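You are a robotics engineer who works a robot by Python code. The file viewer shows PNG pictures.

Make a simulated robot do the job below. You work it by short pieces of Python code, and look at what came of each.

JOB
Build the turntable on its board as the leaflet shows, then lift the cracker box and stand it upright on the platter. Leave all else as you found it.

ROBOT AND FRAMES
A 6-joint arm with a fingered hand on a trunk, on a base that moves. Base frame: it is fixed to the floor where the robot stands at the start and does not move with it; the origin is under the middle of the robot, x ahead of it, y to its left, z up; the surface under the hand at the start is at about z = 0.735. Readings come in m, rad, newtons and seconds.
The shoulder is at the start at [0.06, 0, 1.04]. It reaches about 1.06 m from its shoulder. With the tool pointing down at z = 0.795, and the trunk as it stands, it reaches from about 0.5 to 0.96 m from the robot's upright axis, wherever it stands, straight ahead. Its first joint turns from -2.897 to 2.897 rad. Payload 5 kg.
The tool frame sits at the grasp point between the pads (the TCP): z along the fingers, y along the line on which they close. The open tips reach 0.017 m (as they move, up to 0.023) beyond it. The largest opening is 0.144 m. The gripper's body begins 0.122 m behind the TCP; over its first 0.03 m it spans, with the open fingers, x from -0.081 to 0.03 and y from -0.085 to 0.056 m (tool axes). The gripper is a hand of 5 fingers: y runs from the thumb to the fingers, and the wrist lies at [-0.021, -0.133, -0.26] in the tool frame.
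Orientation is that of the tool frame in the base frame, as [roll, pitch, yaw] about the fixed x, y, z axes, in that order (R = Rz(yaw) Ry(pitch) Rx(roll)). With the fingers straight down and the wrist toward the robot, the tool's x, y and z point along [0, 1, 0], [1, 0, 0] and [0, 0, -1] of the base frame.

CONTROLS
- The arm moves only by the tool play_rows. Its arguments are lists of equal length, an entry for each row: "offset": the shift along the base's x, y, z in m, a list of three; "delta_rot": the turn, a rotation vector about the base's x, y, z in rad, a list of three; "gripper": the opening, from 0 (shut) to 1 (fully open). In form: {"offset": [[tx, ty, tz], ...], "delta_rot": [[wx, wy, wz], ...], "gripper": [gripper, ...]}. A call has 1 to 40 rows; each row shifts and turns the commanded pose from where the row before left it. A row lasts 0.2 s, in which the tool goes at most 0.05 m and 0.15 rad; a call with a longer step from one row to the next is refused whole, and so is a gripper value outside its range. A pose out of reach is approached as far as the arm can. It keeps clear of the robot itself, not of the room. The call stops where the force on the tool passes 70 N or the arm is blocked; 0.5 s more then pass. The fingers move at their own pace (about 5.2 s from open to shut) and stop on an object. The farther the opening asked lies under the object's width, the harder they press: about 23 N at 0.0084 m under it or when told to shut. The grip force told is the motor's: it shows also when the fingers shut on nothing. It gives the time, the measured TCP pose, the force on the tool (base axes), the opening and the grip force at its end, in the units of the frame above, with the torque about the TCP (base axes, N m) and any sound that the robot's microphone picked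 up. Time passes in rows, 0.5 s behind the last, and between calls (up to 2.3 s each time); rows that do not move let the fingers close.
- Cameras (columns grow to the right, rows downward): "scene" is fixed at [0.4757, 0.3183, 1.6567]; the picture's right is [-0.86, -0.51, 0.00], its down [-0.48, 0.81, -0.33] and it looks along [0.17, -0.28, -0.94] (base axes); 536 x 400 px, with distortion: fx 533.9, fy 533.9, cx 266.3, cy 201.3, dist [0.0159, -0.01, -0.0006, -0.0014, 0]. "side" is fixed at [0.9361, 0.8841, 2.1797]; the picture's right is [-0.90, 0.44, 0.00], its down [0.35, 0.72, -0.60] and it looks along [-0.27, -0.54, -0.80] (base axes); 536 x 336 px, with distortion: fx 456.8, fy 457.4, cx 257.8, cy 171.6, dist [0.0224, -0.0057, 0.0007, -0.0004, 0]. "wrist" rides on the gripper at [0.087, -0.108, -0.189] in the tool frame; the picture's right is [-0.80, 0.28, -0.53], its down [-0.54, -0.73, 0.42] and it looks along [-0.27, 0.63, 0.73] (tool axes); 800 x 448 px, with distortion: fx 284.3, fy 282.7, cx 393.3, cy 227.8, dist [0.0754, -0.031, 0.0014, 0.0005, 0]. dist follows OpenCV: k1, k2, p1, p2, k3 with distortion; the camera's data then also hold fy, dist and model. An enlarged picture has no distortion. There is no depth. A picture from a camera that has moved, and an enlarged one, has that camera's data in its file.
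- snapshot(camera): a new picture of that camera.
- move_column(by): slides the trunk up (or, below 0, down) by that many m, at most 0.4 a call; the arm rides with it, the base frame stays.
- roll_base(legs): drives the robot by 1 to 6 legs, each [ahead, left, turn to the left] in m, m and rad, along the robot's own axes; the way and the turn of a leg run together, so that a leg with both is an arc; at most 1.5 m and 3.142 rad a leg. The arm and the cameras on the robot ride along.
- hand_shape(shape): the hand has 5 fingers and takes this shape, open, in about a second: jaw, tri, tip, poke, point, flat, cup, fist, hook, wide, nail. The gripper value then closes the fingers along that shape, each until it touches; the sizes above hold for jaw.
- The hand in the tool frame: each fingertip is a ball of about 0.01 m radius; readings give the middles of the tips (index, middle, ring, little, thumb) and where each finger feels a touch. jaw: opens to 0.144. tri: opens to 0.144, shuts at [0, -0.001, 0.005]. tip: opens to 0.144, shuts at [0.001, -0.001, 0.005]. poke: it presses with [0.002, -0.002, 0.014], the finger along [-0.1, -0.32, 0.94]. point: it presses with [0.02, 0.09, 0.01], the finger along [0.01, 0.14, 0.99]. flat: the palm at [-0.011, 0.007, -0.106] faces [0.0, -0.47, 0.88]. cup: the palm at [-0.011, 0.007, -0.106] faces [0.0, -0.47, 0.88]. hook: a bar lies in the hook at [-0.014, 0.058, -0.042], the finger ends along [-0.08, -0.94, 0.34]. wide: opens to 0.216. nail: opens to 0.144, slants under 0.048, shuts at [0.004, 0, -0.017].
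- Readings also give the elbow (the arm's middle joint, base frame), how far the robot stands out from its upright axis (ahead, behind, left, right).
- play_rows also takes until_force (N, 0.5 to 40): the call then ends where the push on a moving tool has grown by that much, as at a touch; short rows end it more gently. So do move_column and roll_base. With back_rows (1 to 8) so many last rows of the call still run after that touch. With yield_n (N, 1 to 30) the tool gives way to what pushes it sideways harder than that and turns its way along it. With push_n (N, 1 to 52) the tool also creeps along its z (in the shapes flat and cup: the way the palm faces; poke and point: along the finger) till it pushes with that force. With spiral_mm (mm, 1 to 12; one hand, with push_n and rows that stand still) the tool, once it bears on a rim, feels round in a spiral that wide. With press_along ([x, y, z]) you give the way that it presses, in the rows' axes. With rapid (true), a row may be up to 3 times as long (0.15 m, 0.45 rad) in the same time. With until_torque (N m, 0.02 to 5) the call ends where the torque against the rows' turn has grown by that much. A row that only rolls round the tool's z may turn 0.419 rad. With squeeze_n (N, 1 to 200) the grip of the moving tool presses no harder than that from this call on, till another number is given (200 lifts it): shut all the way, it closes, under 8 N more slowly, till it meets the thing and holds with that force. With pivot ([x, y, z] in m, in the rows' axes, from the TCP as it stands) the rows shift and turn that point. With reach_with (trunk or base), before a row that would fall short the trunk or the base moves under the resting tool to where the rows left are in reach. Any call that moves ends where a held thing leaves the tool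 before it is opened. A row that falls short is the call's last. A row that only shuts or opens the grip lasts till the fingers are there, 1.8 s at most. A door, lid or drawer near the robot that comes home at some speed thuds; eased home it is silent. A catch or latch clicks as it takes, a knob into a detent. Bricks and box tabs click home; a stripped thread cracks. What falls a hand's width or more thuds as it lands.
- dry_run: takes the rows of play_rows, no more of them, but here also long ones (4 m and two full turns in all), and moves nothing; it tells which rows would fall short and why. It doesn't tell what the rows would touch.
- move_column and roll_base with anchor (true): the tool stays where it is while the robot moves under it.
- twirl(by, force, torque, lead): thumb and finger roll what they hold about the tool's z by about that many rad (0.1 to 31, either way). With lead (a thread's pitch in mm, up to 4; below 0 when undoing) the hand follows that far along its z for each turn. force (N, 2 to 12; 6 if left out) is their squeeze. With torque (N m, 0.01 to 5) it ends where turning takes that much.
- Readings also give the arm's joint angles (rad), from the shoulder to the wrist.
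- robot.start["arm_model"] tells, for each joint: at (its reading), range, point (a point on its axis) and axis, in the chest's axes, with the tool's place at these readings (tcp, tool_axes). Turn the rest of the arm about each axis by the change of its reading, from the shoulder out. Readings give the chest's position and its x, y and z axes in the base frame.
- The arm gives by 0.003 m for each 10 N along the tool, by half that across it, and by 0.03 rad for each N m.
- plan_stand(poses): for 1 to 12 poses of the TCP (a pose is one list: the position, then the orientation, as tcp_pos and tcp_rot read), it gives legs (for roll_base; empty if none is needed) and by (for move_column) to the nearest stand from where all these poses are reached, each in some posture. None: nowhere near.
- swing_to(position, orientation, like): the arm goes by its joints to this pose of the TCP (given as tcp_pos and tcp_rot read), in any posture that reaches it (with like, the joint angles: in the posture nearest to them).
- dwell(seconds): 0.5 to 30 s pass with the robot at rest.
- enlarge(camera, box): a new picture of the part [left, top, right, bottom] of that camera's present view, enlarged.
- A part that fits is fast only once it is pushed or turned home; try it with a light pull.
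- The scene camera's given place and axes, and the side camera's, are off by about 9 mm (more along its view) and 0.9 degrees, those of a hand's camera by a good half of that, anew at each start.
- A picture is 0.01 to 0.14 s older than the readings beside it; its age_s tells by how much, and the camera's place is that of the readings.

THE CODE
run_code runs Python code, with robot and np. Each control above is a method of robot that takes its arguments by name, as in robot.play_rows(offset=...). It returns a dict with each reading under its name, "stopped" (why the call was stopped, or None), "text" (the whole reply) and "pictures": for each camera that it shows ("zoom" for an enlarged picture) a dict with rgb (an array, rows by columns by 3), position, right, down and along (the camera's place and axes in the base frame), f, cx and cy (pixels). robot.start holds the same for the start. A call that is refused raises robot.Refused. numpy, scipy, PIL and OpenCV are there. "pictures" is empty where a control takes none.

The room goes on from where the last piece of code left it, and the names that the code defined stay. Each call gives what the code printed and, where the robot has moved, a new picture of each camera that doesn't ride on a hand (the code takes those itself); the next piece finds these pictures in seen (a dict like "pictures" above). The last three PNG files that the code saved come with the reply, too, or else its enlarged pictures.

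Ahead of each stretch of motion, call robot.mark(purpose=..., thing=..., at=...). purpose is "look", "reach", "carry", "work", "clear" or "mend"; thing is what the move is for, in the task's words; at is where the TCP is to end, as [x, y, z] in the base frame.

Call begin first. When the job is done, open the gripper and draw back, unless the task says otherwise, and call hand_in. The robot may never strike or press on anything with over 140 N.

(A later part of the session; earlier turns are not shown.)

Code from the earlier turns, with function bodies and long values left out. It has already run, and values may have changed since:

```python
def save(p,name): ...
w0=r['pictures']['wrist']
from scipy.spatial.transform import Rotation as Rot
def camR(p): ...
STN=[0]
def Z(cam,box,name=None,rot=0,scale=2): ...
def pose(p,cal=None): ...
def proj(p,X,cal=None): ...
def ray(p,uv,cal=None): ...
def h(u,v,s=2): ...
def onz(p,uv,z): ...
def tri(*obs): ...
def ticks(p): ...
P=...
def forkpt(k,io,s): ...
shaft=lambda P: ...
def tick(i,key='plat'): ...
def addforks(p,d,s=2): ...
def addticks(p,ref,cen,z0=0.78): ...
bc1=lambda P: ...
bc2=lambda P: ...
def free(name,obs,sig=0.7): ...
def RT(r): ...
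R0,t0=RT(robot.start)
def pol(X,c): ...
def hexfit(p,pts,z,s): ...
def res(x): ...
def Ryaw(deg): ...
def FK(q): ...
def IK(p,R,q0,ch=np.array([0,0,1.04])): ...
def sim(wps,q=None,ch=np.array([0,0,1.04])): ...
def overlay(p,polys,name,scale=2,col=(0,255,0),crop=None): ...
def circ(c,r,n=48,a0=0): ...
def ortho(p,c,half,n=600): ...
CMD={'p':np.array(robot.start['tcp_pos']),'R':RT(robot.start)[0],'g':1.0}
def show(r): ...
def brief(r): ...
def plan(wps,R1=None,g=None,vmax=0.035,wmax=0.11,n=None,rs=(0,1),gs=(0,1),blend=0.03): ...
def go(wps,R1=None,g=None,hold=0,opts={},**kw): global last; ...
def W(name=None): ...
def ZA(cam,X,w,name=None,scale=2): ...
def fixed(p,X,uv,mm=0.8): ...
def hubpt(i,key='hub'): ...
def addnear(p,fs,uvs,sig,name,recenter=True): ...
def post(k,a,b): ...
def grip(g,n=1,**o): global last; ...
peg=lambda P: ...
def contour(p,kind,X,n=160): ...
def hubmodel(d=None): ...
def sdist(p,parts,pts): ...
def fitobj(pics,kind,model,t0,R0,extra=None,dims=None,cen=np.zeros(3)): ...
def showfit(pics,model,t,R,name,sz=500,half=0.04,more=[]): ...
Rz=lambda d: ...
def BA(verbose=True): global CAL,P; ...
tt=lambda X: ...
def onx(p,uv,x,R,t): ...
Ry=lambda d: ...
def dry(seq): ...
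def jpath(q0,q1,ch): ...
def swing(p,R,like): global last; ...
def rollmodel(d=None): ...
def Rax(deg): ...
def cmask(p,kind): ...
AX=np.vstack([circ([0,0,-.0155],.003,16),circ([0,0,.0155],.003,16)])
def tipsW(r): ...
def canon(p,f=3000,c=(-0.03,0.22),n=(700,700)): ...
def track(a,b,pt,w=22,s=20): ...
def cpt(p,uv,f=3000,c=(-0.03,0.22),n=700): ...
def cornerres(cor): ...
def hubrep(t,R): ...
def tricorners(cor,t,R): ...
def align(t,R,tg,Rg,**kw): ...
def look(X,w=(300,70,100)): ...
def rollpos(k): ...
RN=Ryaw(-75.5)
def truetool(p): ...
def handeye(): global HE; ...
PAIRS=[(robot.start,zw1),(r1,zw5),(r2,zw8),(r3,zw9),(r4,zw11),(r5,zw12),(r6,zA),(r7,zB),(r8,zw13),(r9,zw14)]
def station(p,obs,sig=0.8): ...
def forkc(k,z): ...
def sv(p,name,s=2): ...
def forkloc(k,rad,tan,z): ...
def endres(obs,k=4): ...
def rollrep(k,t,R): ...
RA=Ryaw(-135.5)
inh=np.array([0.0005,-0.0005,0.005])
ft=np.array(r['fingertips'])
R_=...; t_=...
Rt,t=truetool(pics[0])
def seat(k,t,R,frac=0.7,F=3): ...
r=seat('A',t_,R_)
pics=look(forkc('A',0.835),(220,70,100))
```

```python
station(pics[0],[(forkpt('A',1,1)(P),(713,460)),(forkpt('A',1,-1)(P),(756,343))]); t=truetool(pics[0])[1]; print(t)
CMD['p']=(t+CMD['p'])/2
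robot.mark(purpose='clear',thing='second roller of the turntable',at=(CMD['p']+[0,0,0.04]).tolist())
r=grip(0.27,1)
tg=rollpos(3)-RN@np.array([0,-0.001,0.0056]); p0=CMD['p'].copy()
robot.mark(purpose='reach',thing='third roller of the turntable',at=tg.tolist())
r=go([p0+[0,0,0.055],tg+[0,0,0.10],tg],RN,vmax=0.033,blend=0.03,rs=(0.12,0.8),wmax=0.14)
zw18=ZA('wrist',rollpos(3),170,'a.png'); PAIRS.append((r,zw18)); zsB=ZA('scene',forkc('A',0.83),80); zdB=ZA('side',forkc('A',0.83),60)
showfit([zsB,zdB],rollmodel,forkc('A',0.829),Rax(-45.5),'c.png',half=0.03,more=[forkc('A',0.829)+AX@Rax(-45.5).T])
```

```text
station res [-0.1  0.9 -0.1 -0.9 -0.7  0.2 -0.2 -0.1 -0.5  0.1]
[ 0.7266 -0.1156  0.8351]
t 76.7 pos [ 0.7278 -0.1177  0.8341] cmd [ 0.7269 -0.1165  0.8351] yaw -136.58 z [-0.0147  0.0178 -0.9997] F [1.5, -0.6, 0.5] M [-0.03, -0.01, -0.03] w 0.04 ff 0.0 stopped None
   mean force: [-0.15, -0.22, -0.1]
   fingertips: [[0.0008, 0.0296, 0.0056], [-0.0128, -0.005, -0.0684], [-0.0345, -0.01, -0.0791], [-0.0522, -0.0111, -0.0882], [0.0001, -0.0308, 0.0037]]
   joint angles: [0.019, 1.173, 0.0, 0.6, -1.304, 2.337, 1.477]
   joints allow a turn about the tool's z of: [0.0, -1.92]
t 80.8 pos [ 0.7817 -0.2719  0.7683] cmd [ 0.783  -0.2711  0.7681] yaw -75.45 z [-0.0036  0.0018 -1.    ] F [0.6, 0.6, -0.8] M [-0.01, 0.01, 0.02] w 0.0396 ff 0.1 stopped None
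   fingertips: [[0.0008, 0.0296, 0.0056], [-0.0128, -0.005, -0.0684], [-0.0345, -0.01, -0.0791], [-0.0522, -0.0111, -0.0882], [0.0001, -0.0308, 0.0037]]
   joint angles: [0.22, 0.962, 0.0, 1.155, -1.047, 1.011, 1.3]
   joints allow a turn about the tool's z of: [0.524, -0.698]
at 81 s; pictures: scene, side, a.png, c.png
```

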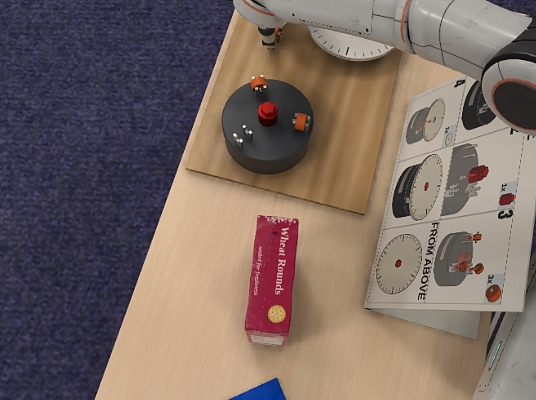

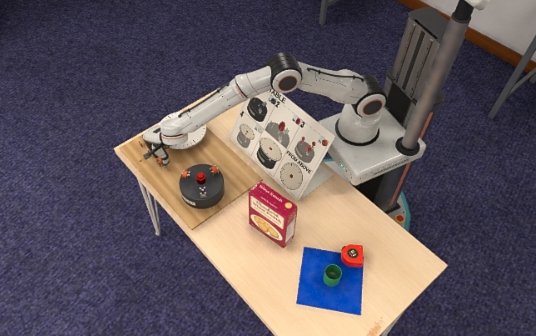

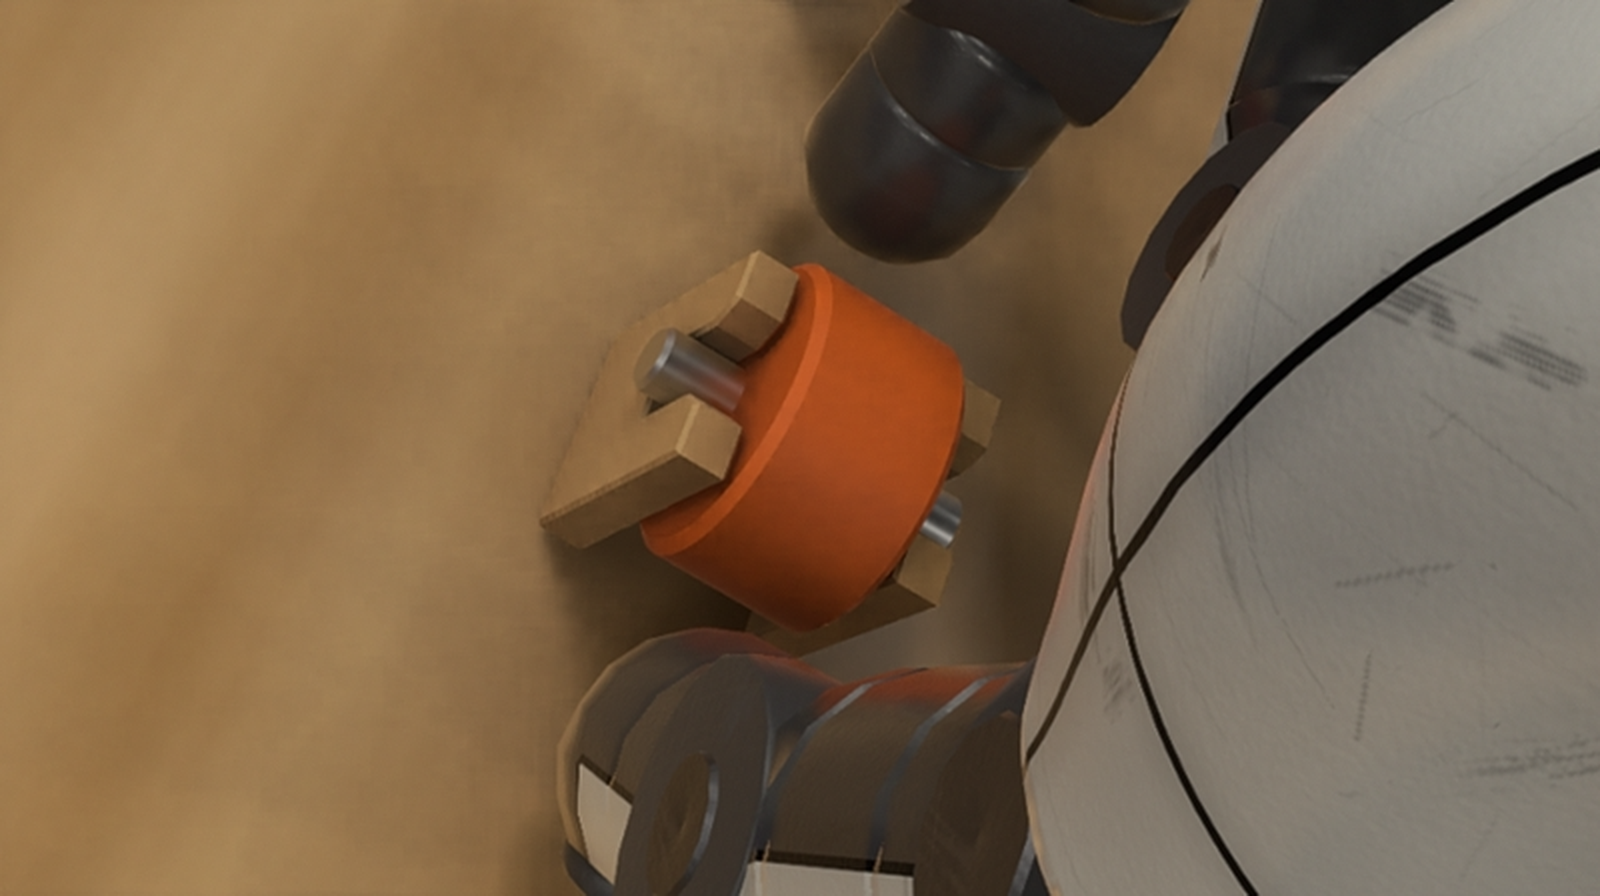

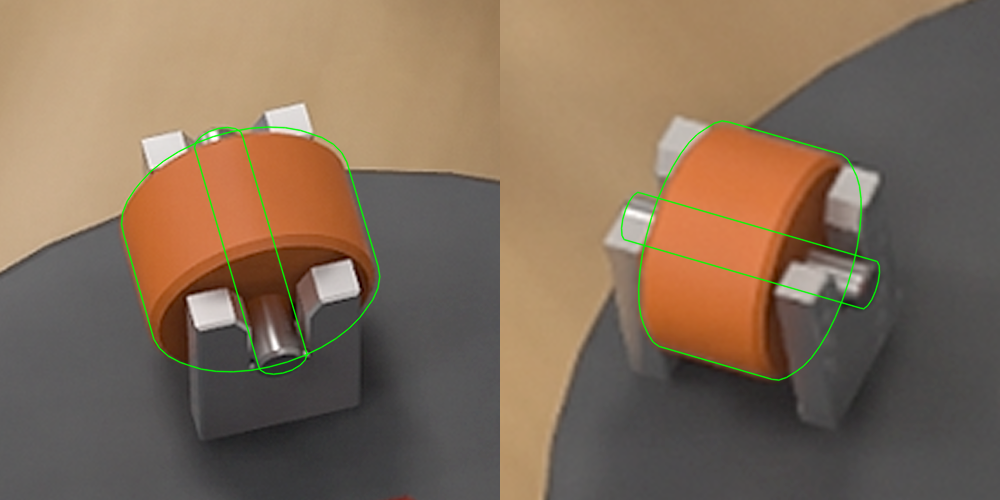

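```python
station(zw18,[(post(3,1,-1)(P),(769,286)),(post(3,1,1)(P),(709,437)),(post(3,-1,1)(P),(925,567))])
Rt,t=truetool(zw18); d=(rollpos(3)-t)@Rt; print('roller in tool',d,t)
c=RN@(d-np.array([0.0008,-0.0005,0.0054])); print(c); assert np.linalg.norm(c)<0.004
RC=Ryaw(-15.5)
r=robot.play_rows(offset=[c.tolist(),[0,0,0],[0,0,0]],delta_rot=[[0,0,0]]*3,gripper=[0.25,0,0],squeeze_n=4); CMD['p']=(t+CMD['p'])/2+c; CMD['g']=0; STN[0]+=1; last=r; brief(r)
ft=np.array(r['fingertips'])
if 0.042<np.linalg.norm(ft[0]-ft[4])<0.049 and r['finger_force']>3:
    tg=forkc('C',0.855)-RC@np.array([0.001,-0.0007,0.0055]); p0=CMD['p'].copy()
    robot.mark(purpose='carry',thing='third roller of the turntable',at=(tg-[0,0,0.026]).tolist())
    r=go([p0+[0,0,0.07],[0.755,-0.17,0.892],tg+[0.002,-0.006,0.032],tg],RC,vmax=0.032,blend=0.03,rs=(0.12,0.85))
    pics=look(forkc('C',0.845),(220,70,100)); PAIRS.append((r,pics[0]))
    sv(pics[0],'a.png');sv(pics[1],'b.png');sv(pics[2],'c.png',2)
```

```text
station res [-0.2 -1.8 -0.2  1.1  0.5  0.8  0.3  0.4 -0.8 -0.4  0.2 -0.1]
roller in tool [ 0.0016 -0.0013  0.006 ] [ 0.7815 -0.2718  0.7685]
[ 0.0006  0.001  -0.0006]
t 82.6 pos [ 0.783  -0.2706  0.7683] cmd [ 0.7828 -0.2705  0.7676] yaw -75.56 z [-0.0026  0.002  -1.    ] F [-0.6, 1.5, 1.1] M [0.07, 0.05, -0.03] w 0.0205 ff 4.4 stopped None
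   mean force: [-0.35, 0.68, 0.57]
   fingertips: [[0.0015, 0.0211, 0.0064], [-0.0122, -0.0048, -0.0757], [-0.0346, -0.0106, -0.0873], [-0.0517, -0.0104, -0.0953], [-0.0004, -0.0232, 0.0048]]
   touch: [[0.0009, 0.013, 0.006], -, -, -, [-0.0001, -0.0138, 0.0052]]
   joint angles: [0.218, 0.963, 0.0, 1.152, -1.047, 1.012, 1.3]
   joints allow a turn about the tool's z of: [0.524, -0.698]
t 87.1 pos [ 0.7012 -0.0169  0.8608] cmd [ 0.7021 -0.0164  0.8605] yaw -15.29 z [-0.0003  0.0011 -1.    ] F [1.0, -0.2, -0.1] M [-0.02, 0.02, 0.02] w 0.0218 ff 4.1 stopped None
   fingertips: [[0.0015, 0.0211, 0.0064], [-0.0125, -0.0035, -0.0774], [-0.0354, -0.0076, -0.089], [-0.0528, -0.009, -0.0957], [-0.0001, -0.0233, 0.0041]]
   touch: [[0.0012, 0.0137, 0.0057], -, -, -, [0.0001, -0.0147, 0.0039]]
   joint angles: [0.005, 0.375, 0.0, 1.894, -0.656, 0.333, 0.681]
   joints allow a turn about the tool's z of: [2.443, 0.0]
at 87 s; pictures: scene, side, a.png, b.png, c.png
```

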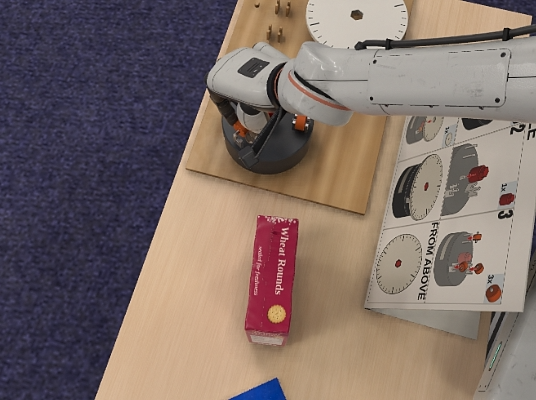

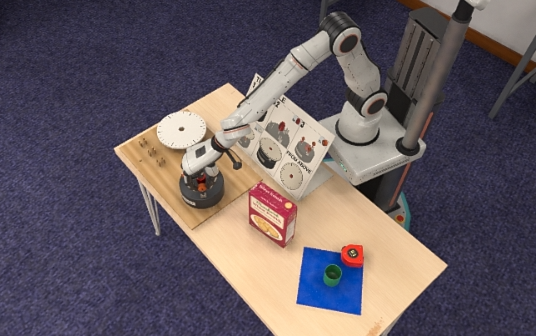

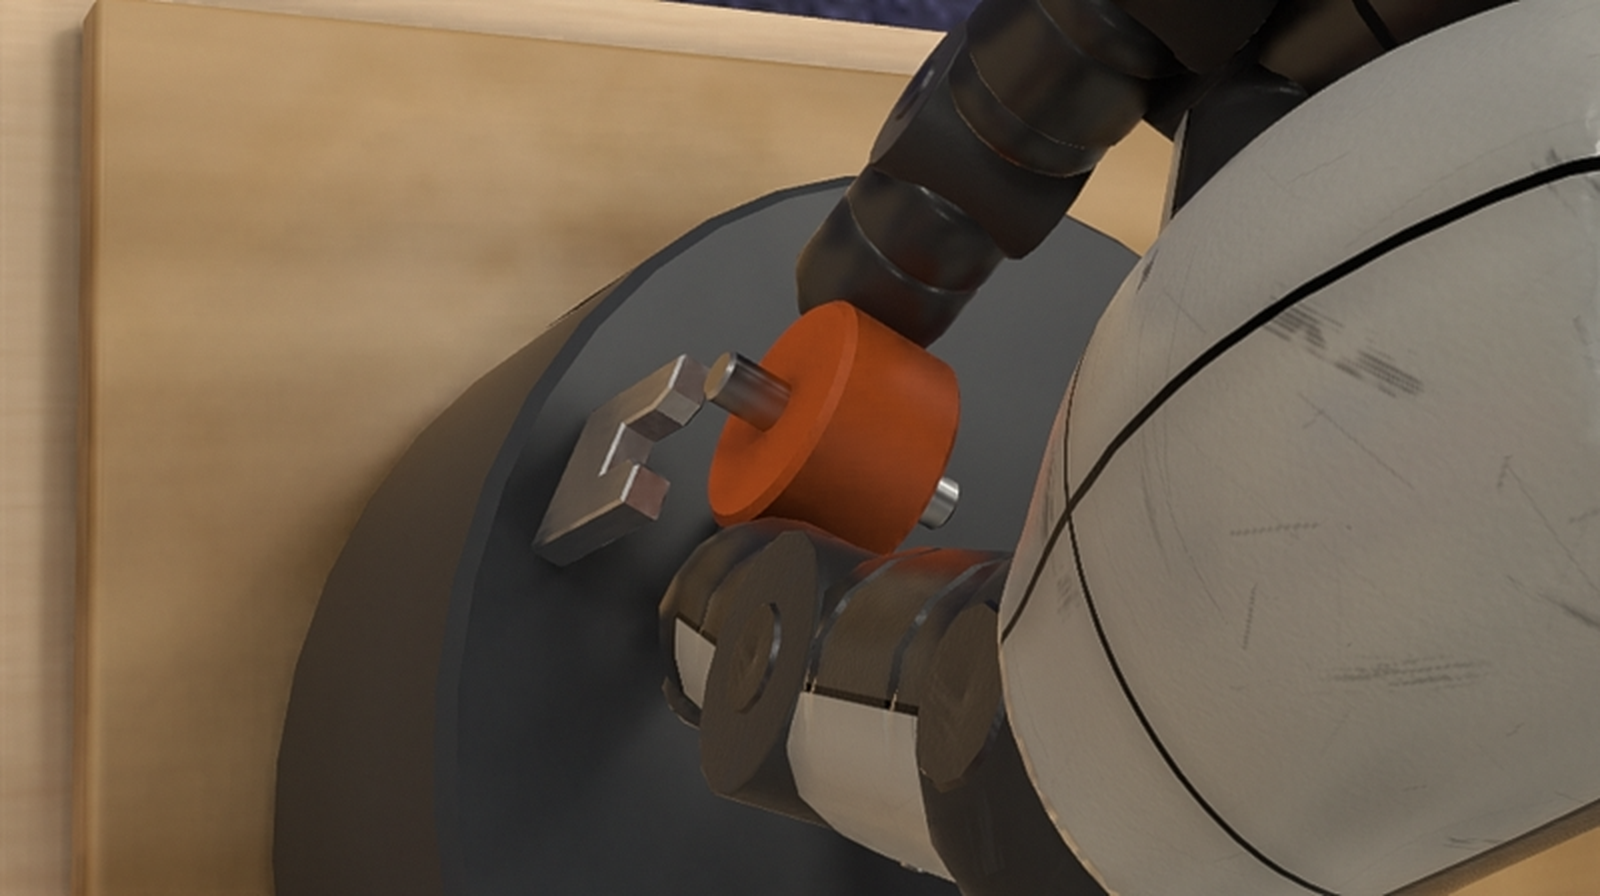

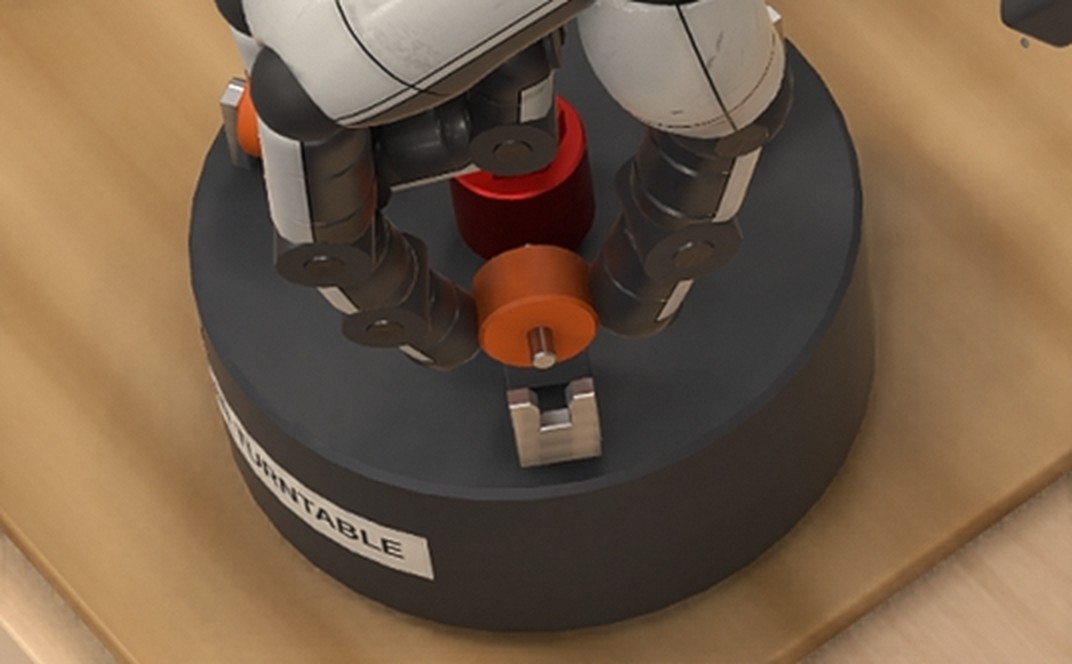

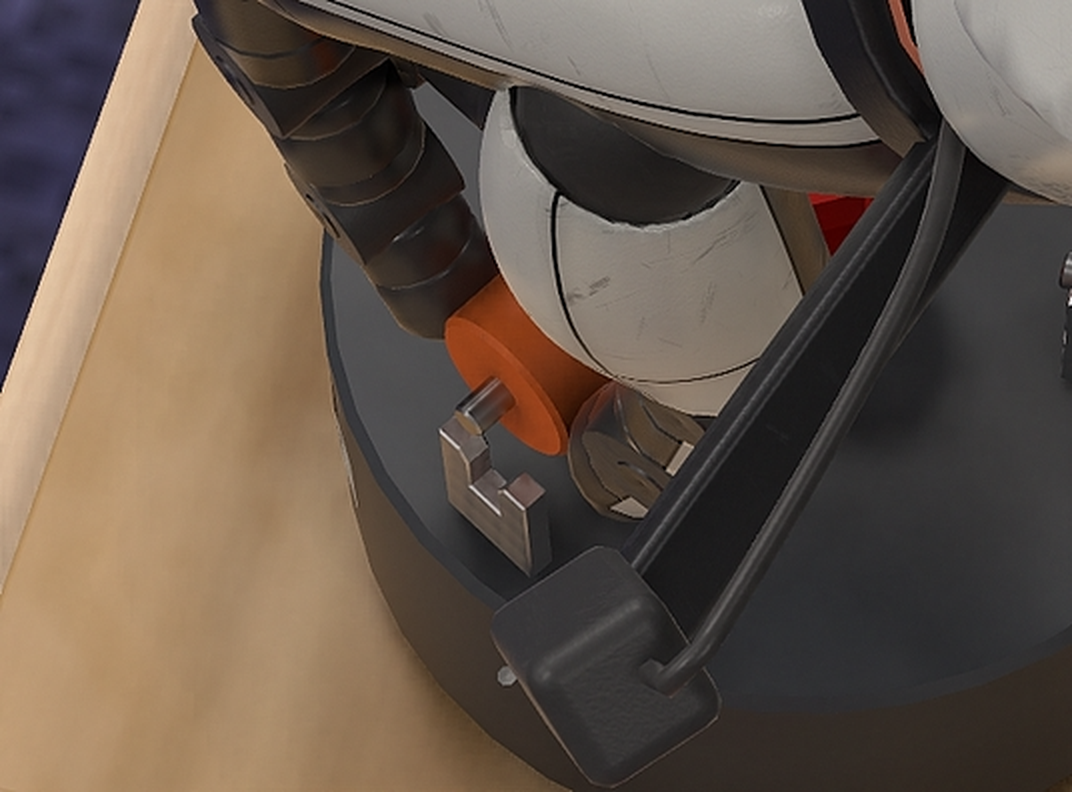

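```python
station(pics[0],[(forkpt('C',1,1)(P),(647,492)),(forkpt('C',1,-1)(P),(690,380))])
t_,R_=fitobj(pics,'or',rollmodel,forkc('C',0.855),Rax(74.5),extra=endres([(pics[0],(717,378),1),(pics[1],(544,361),1),(pics[2],(467,422),1)])); rollrep('C',t_,R_)
Rt,t=truetool(pics[0]); print('in tool',(t_-t)@Rt,R_[:,2]@Rt,t)
showfit(pics,rollmodel,t_,R_,'a.png',sz=520,half=0.03,more=[t_+AX@R_.T])
```

```text
station res [-0.8 -0.2  1.4 -0.1  1.8 -1.1  0.4  0.9  1.6 -0.1]
inliers 0.53 rms 0.277 dims []
centre [ 0.7021 -0.0161  0.8559] rad,tan,z mm [-0.77 -0.58 18.89] yaw err 1.5 outer end up -2.2
in tool [0.0009 0.0002 0.0049] [ 0.999  -0.0213  0.0404] [ 0.7016 -0.0169  0.8608]
at 87 s; pictures: a.png
```

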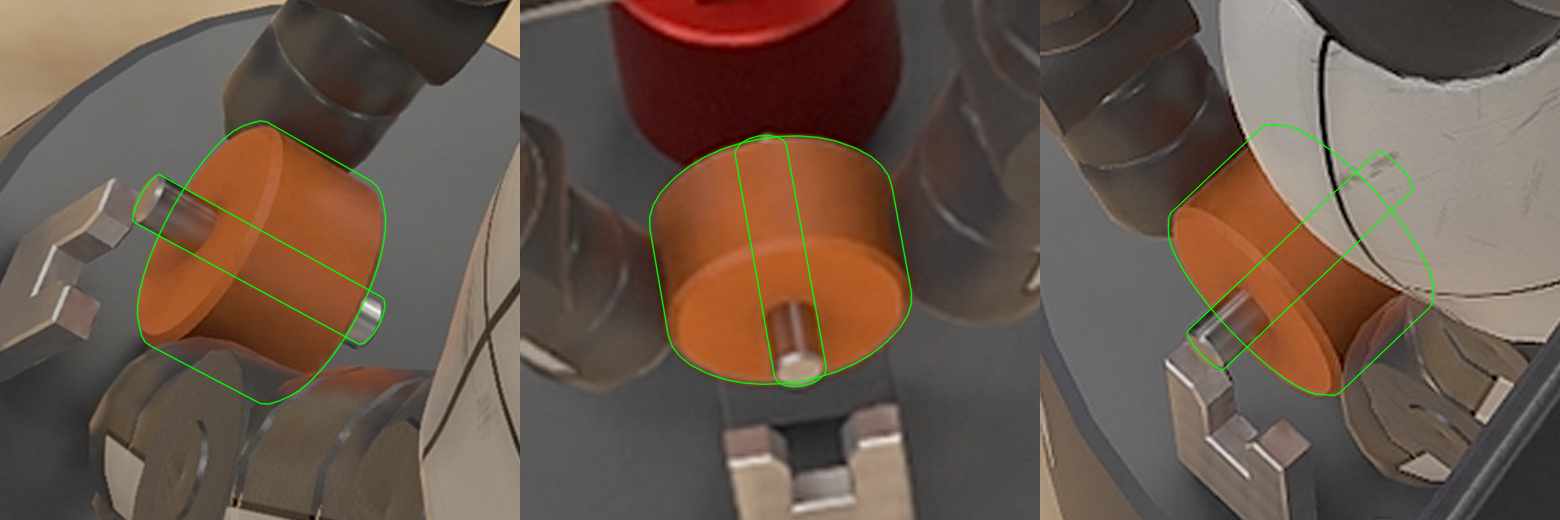

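```python
r=seat('C',t_,R_)
pics=look(forkc('C',0.835),(220,70,100)); PAIRS.append((r,pics[0]))
showfit(pics,rollmodel,forkc('C',0.829),Rax(74.5),'c.png',half=0.03,more=[forkc('C',0.829)+AX@Rax(74.5).T])
```

```text
expect bottom at 0.8338056924119674
t 89.9 pos [ 0.7021 -0.0168  0.8343] cmd [ 0.7021 -0.0168  0.8343] yaw -16.49 z [ 0.0095  0.0264 -0.9996] F [-0.9, 1.1, 0.5] M [0.0, 0.01, -0.02] w 0.0219 ff 4.2 stopped stopped in row 11: the force on the tool changed by as much as was asked; the commanded pose now lies on the row's line, as far along as the tool got
   fingertips: [[0.0015, 0.0211, 0.0064], [-0.0125, -0.0035, -0.0774], [-0.0354, -0.0076, -0.089], [-0.0528, -0.009, -0.0957], [0.0007, -0.024, 0.0045]]
   touch: [[0.0005, 0.0126, 0.0059], -, -, -, [0.0008, -0.015, 0.0042]]
   joint angles: [0.012, 0.419, 0.0, 1.911, -0.754, 0.264, 0.848]
   joints allow a turn about the tool's z of: [2.443, 0.0]
   stopped in row 11: the force on the tool changed by as much as was asked; the commanded pose now lies on the row's line, as far along as the tool got
at 90 s; pictures: scene, side, c.png
```

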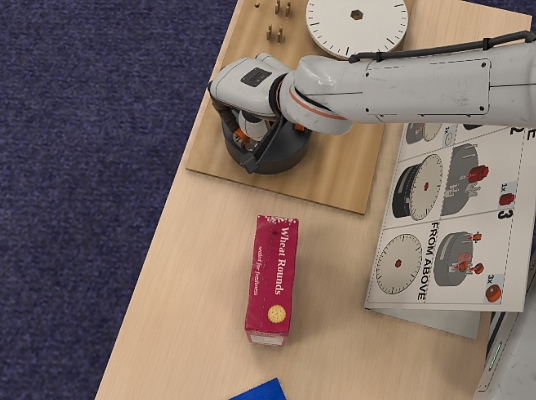

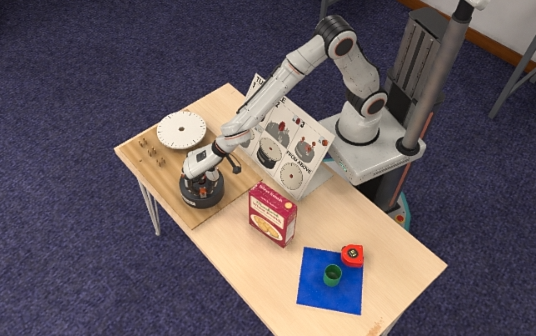

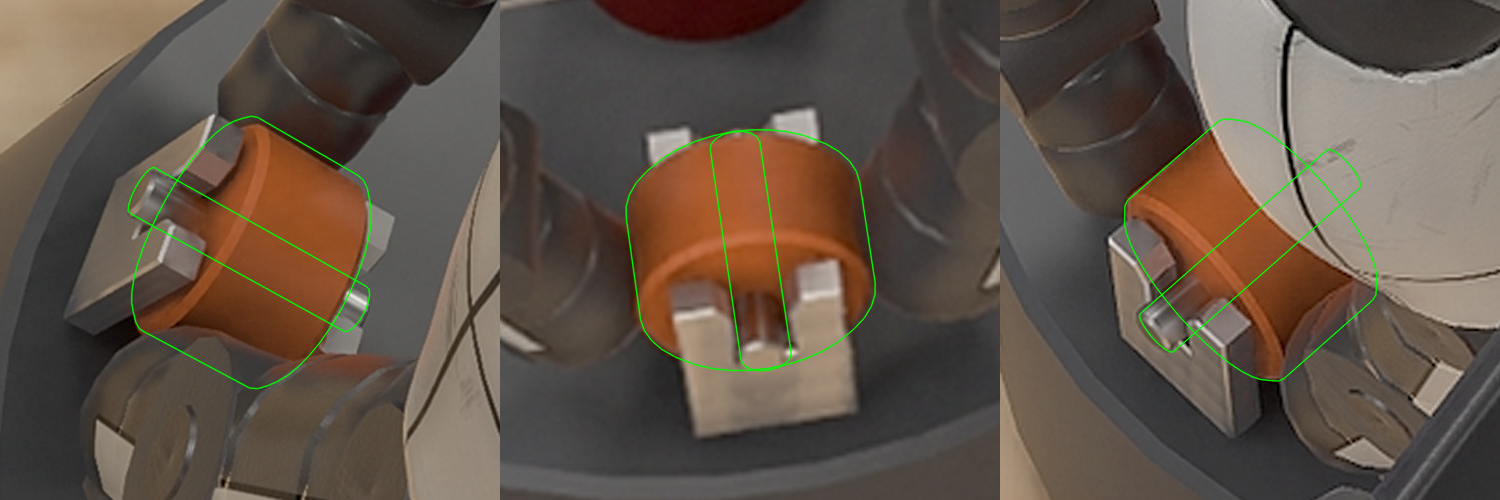

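```python
pc=P['plat'][:3]; print(P['plat'],np.degrees(P['plat'][3]))
for y in (-60,-50,-35,-15,0):
    print(y); sim([(CMD['p'],-16),(CMD['p']+[0,0,0.07],-16),([pc[0],pc[1],0.85],y),([pc[0],pc[1],0.757],y),([pc[0],pc[1],0.85],y),([.686,-.073,.86],y),([.686,-.073,.826],y)],last['joint angles'])
```

```text
[ 0.6539 -0.3704  0.7851  1.8232  0.0915  0.0867] 104.46139685567684
-60
[ 0.7021 -0.0168  0.9043] -16 [ 0.    0.32  0.    1.85 -0.57  0.44  0.55] 0.0 step 0.04 min j6 0.3
[np.float64(0.6539158387013263), np.float64(-0.3704306805198109), 0.85] -60 [ 0.48  0.56  0.    1.65 -0.9   0.57  1.01] 0.0 step 0.05 min j6 0.44
[np.float64(0.6539158387013263), np.float64(-0.3704306805198109), 0.757] -60 [ 0.48  0.71  0.    1.66 -1.14  0.45  1.35] 0.0 step 0.03 min j6 0.45
[np.float64(0.6539158387013263), np.float64(-0.3704306805198109), 0.85] -60 [ 0.48  0.56  0.    1.65 -0.9   0.57  1.01] 0.0 step 0.03 min j6 0.45
[0.686, -0.073, 0.86] -60 [-0.06  0.46  0.    1.76 -1.1   0.93  1.44] 0.0 step 0.05 min j6 0.59
[0.686, -0.073, 0.826] -60 [-0.06  0.52  0.    1.78 -1.14  0.87  1.53] 0.0 step 0.01 min j6 0.87
-50
[ 0.7021 -0.0168  0.9043] -16 [ 0.    0.32  0.    1.85 -0.57  0.44  0.55] 0.0 step 0.04 min j6 0.3
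[np.float64(0.6539158387013263), np.float64(-0.3704306805198109), 0.85] -50 [ 0.52  0.54  0.    1.67 -0.71  0.44  0.74] 0.0 step 0.04 min j6 0.4
[np.float64(0.6539158387013263), np.float64(-0.3704306805198109), 0.757] -50 [ 0.52  0.69  0.    1.69 -1.05  0.29  1.17] 0.0 step 0.04 min j6 0.29
[np.float64(0.6539158387013263), np.float64(-0.3704306805198109), 0.85] -50 [ 0.52  0.54  0.    1.67 -0.71  0.44  0.74] 0.0 step 0.04 min j6 0.3
[0.686, -0.073, 0.86] -50 [-0.03  0.42  0.    1.83 -1.08  0.76  1.36] 0.0 step 0.07 min j6 0.44
[0.686, -0.073, 0.826] -50 [-0.03  0.48  0.    1.84 -1.14  0.71  1.47] 0.0 step 0.01 min j6 0.71
-35
[ 0.7021 -0.0168  0.9043] -16 [ 0.    0.32  0.    1.85 -0.57  0.44  0.55] 0.0 step 0.04 min j6 0.3
[np.float64(0.6539158387013263), np.float64(-0.3704306805198109), 0.85] -35 [ 0.58  0.54  0.    1.68 -0.14  0.33 -0.  ] 0.0 step 0.04 min j6 0.31
[np.float64(0.6539158387013263), np.float64(-0.3704306805198109), 0.757] -35 [ 0.58  0.69  0.    1.69 -0.18  0.13  0.14] 0.0 step 0.02 min j6 0.13
[np.float64(0.6539158387013263), np.float64(-0.3704306805198109), 0.85] -35 [ 0.58  0.54  0.    1.68 -0.14  0.33 -0.  ] 0.0 step 0.02 min j6 0.14
[0.686, -0.073, 0.86] -35 [ 0.03  0.38  0.    1.9  -0.99  0.53  1.16] 0.0 step 0.11 min j6 0.31
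[0.686, -0.073, 0.826] -35 [ 0.03  0.43  0.    1.91 -1.1   0.47  1.31] 0.0 step 0.01 min j6 0.47
-15
[ 0.7021 -0.0168  0.9043] -16 [ 0.    0.32  0.    1.85 -0.57  0.44  0.55] 0.0 step 0.04 min j6 0.3
[np.float64(0.6539158387013263), np.float64(-0.3704306805198109), 0.85] -15 [ 0.66  0.57  0.    1.61  0.49  0.48 -1.02] 0.0 step 0.14 min j6 0.32
[np.float64(0.6539158387013263), np.float64(-0.3704306805198109), 0.757] -15 [ 0.66  0.73  0.    1.63  0.84  0.34 -1.32] 0.0 step 0.03 min j6 0.34
[np.float64(0.6539158387013263), np.float64(-0.3704306805198109), 0.85] -15 [ 0.66  0.57  0.    1.61  0.49  0.48 -1.02] 0.0 step 0.03 min j6 0.35
[0.686, -0.073, 0.86] -15 [ 0.12  0.35  0.    1.93 -0.44  0.27  0.41] 0.0 step 0.14 min j6 0.25
[0.686, -0.073, 0.826] -15 [ 0.12  0.41  0.    1.94 -0.58  0.19  0.59] 0.0 step 0.02 min j6 0.19
0
[ 0.7021 -0.0168  0.9043] -16 [ 0.    0.32  0.    1.85 -0.57  0.44  0.55] 0.0 step 0.04 min j6 0.3
[np.float64(0.6539158387013263), np.float64(-0.3704306805198109), 0.85] 0 [ 0.7   0.63  0.    1.52  0.57  0.7  -1.43] 0.0 step 0.2 min j6 0.34
[np.float64(0.6539158387013263), np.float64(-0.3704306805198109), 0.757] 0 [ 0.7   0.78  0.    1.53  0.8   0.58 -1.63] 0.0 step 0.02 min j6 0.58
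[np.float64(0.6539158387013263), np.float64(-0.3704306805198109), 0.85] 0 [ 0.7   0.63  0.    1.52  0.57  0.7  -1.43] 0.0 step 0.02 min j6 0.59
[0.686, -0.073, 0.86] 0 [ 0.19  0.37  0.    1.91  0.39  0.3  -0.68] 0.0 step 0.1 min j6 0.3
[0.686, -0.073, 0.826] 0 [ 0.19  0.43  0.    1.92  0.58  0.22 -0.83] 0.0 step 0.02 min j6 0.22
at 90 s; pictures: none, as the robot has not moved
```

```python
robot.mark(purpose='clear',thing='third roller of the turntable',at=(CMD['p']+[0,0,0.05]).tolist())
r=grip(0.27,1)
RP=Ryaw(0); p0=CMD['p'].copy(); tg=np.array([pc[0],pc[1]+0.002,0.805])
robot.mark(purpose='reach',thing='platter',at=[pc[0],pc[1],0.757])
r=go([p0+[0,0,0.075],tg+[0,0.03,0.085],tg],RP,0.9,vmax=0.036,blend=0.04,rs=(0.12,0.85),gs=(0.25,1))
r=robot.hand_shape(shape='wide'); CMD['g']=1.0; last=r; STN[0]+=1; brief(r)
print(tipsW(r)-pc)
w2=W('a.png'); PAIRS.append((r,w2)); zd20=ZA('side',pc+[0,0,0.04],110,'b.png',3); zs20=ZA('scene',[0.686,-0.073,0.83],130,'c.png',2)
```

```text
t 91.6 pos [ 0.7023 -0.017   0.8343] cmd [ 0.7021 -0.0168  0.8343] yaw -16.61 z [ 0.0092  0.0254 -0.9996] F [-0.7, 0.1, -0.6] M [0.0, 0.02, -0.03] w 0.0364 ff 0.0 stopped None
   mean force: [-0.01, -0.07, 0.15]
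   fingertips: [[0.0001, 0.0297, 0.0061], [-0.0116, -0.0037, -0.0698], [-0.0347, -0.0085, -0.08], [-0.052, -0.0108, -0.0895], [-0.0003, -0.0307, 0.0055]]
   joint angles: [0.012, 0.417, 0.0, 1.911, -0.756, 0.264, 0.85]
   joints allow a turn about the tool's z of: [2.443, 0.0]
t 97.0 pos [ 0.6529 -0.3672  0.8059] cmd [ 0.6539 -0.3684  0.805 ] yaw 0.07 z [-0.0006 -0.004  -1.    ] F [0.5, 0.5, 0.1] M [-0.02, -0.02, 0.0] w 0.1313 ff 0.0 stopped None
   fingertips: [[-0.0002, 0.0752, 0.0057], [-0.0123, -0.0049, -0.0673], [-0.0351, -0.0103, -0.0778], [-0.0519, -0.0116, -0.0876], [0.0001, -0.0762, 0.004]]
   joint angles: [0.702, 0.686, 0.0, 1.55, 0.684, 0.632, -1.525]
   joints allow a turn about the tool's z of: [0.349, -1.222]
t 97.9 pos [ 0.6528 -0.3674  0.8058] cmd [ 0.6539 -0.3684  0.805 ] yaw 0.18 z [-0.0006 -0.002  -1.    ] F [1.0, 0.0, 1.0] M [0.0, -0.02, 0.0] w 0.215 ff 0.1 stopped None
   fingertips: [[0.009, 0.1154, -0.0238], [-0.0156, 0.1126, -0.0217], [-0.0397, 0.1157, -0.0265], [-0.0658, 0.1029, -0.0451], [0.0001, -0.1195, -0.0224]]
   joint angles: [0.702, 0.688, 0.0, 1.548, 0.686, 0.635, -1.531]
[[ 0.1143  0.0124  0.0444]
 [ 0.1115 -0.0122  0.0424]
 [ 0.1147 -0.0362  0.0472]
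 [ 0.102  -0.0623  0.0659]
 [-0.1206  0.0028  0.0432]]
at 98 s; pictures: scene, side, a.png, b.png, c.png
```

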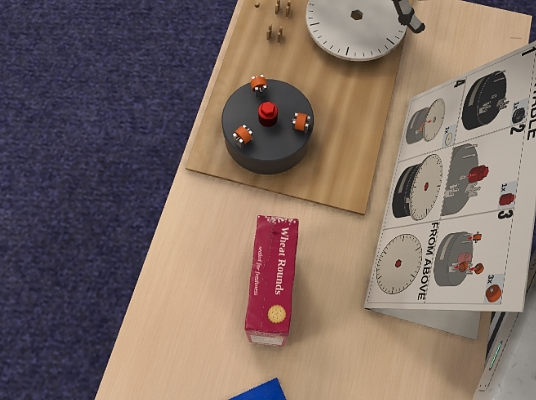

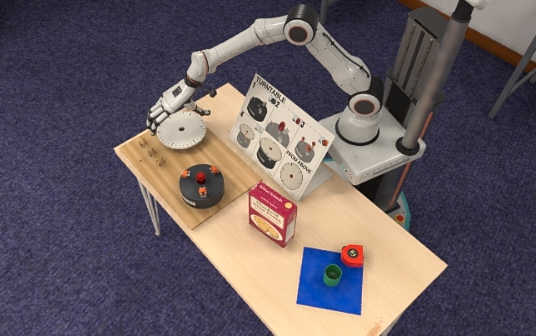

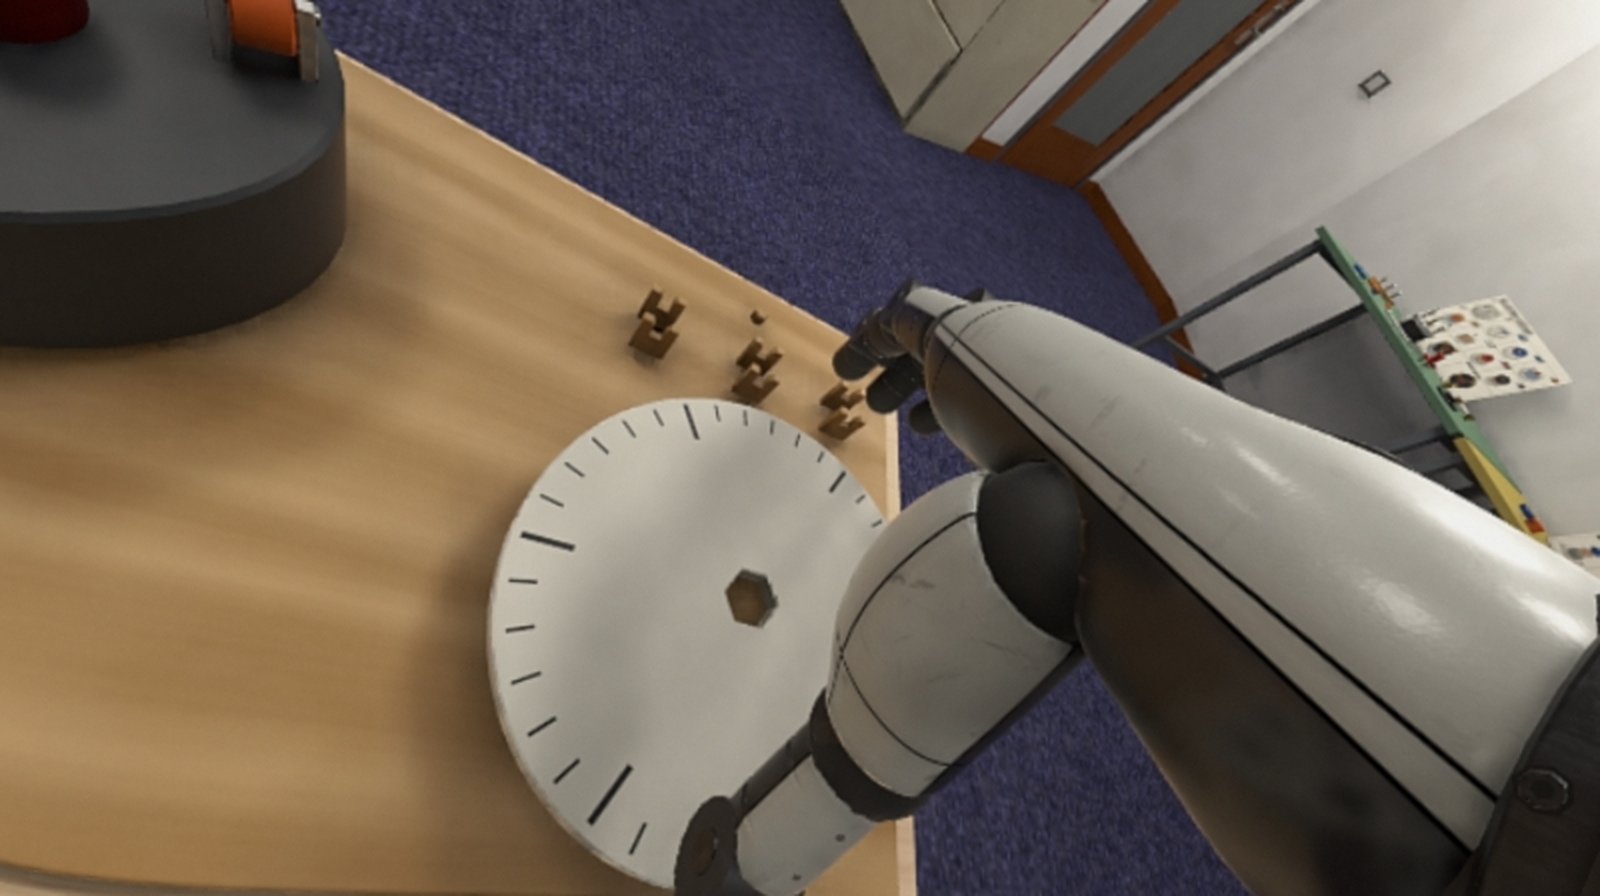

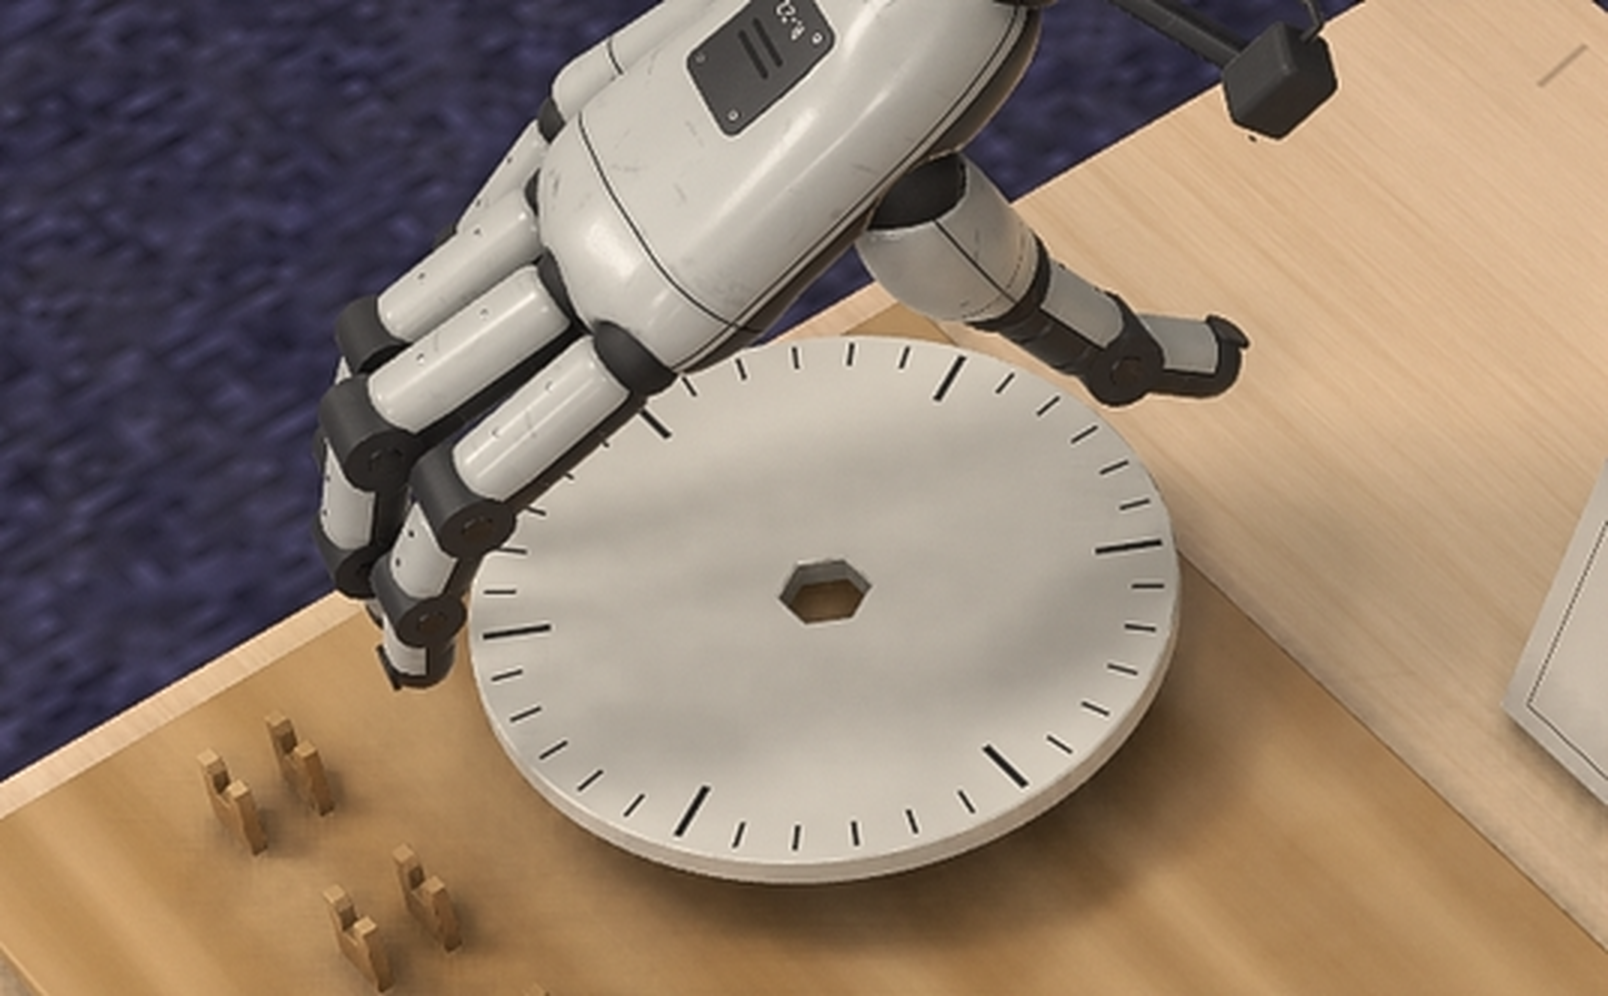

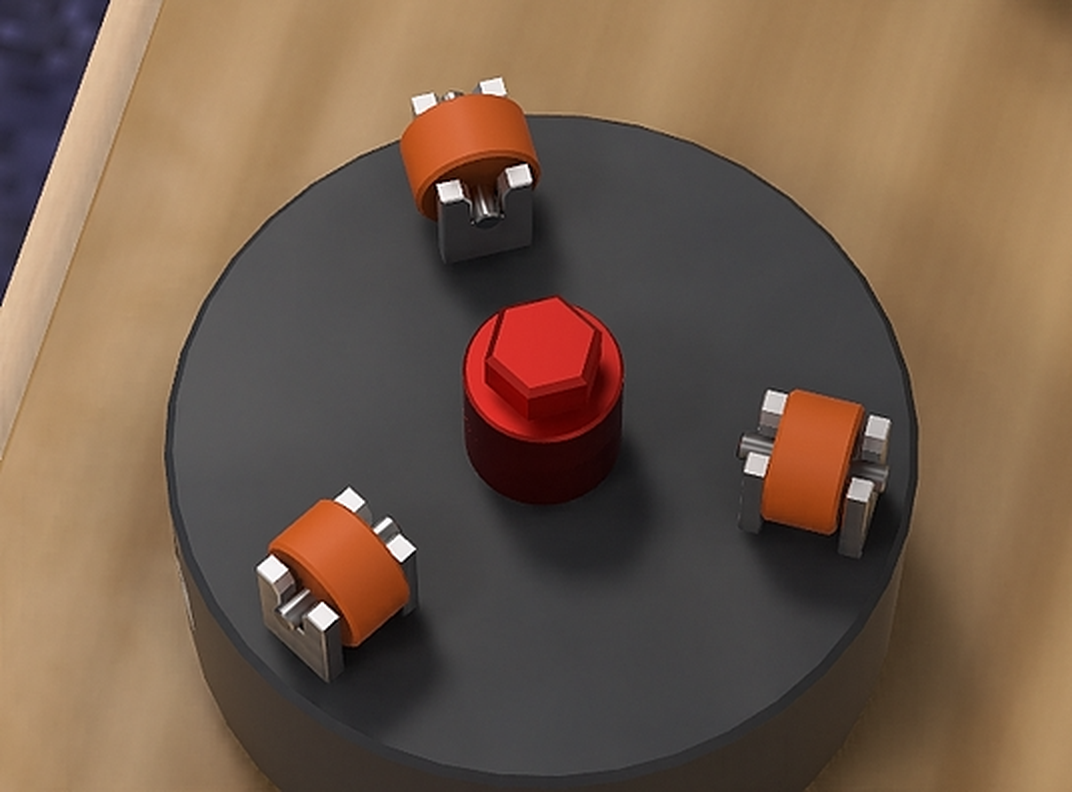

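```python
Rw,tw=RT(last)
X,e=tri((zd20,h(1126,370,3)),(w2,h(705,842))); print('thumb IP wide',(X-tw)@Rw,e)
print('idx DIP',onx(zd20,h(429,622,3),0.021,Rw,tw),'PIP',onx(zd20,h(478,528,3),0.023,Rw,tw))
print('thumb IP jaw open',onx(w0,h(703,770),0.0116,R0,t0))
zs21=Z('scene',[350,0,450,75],'a.png'); zw21=Z('wrist',[290,330,490,448],'b.png'); zw22=ZA('wrist',pc,130,'c.png')
```

```text
thumb IP wide [ 0.0132 -0.0906 -0.0406] [np.float64(0.07), np.float64(0.07)]
idx DIP [ 0.021  0.114 -0.046] PIP [ 0.023   0.0954 -0.0762]
thumb IP jaw open [ 0.0116 -0.0748 -0.0232]
at 98 s; pictures: a.png, b.png, c.png
```

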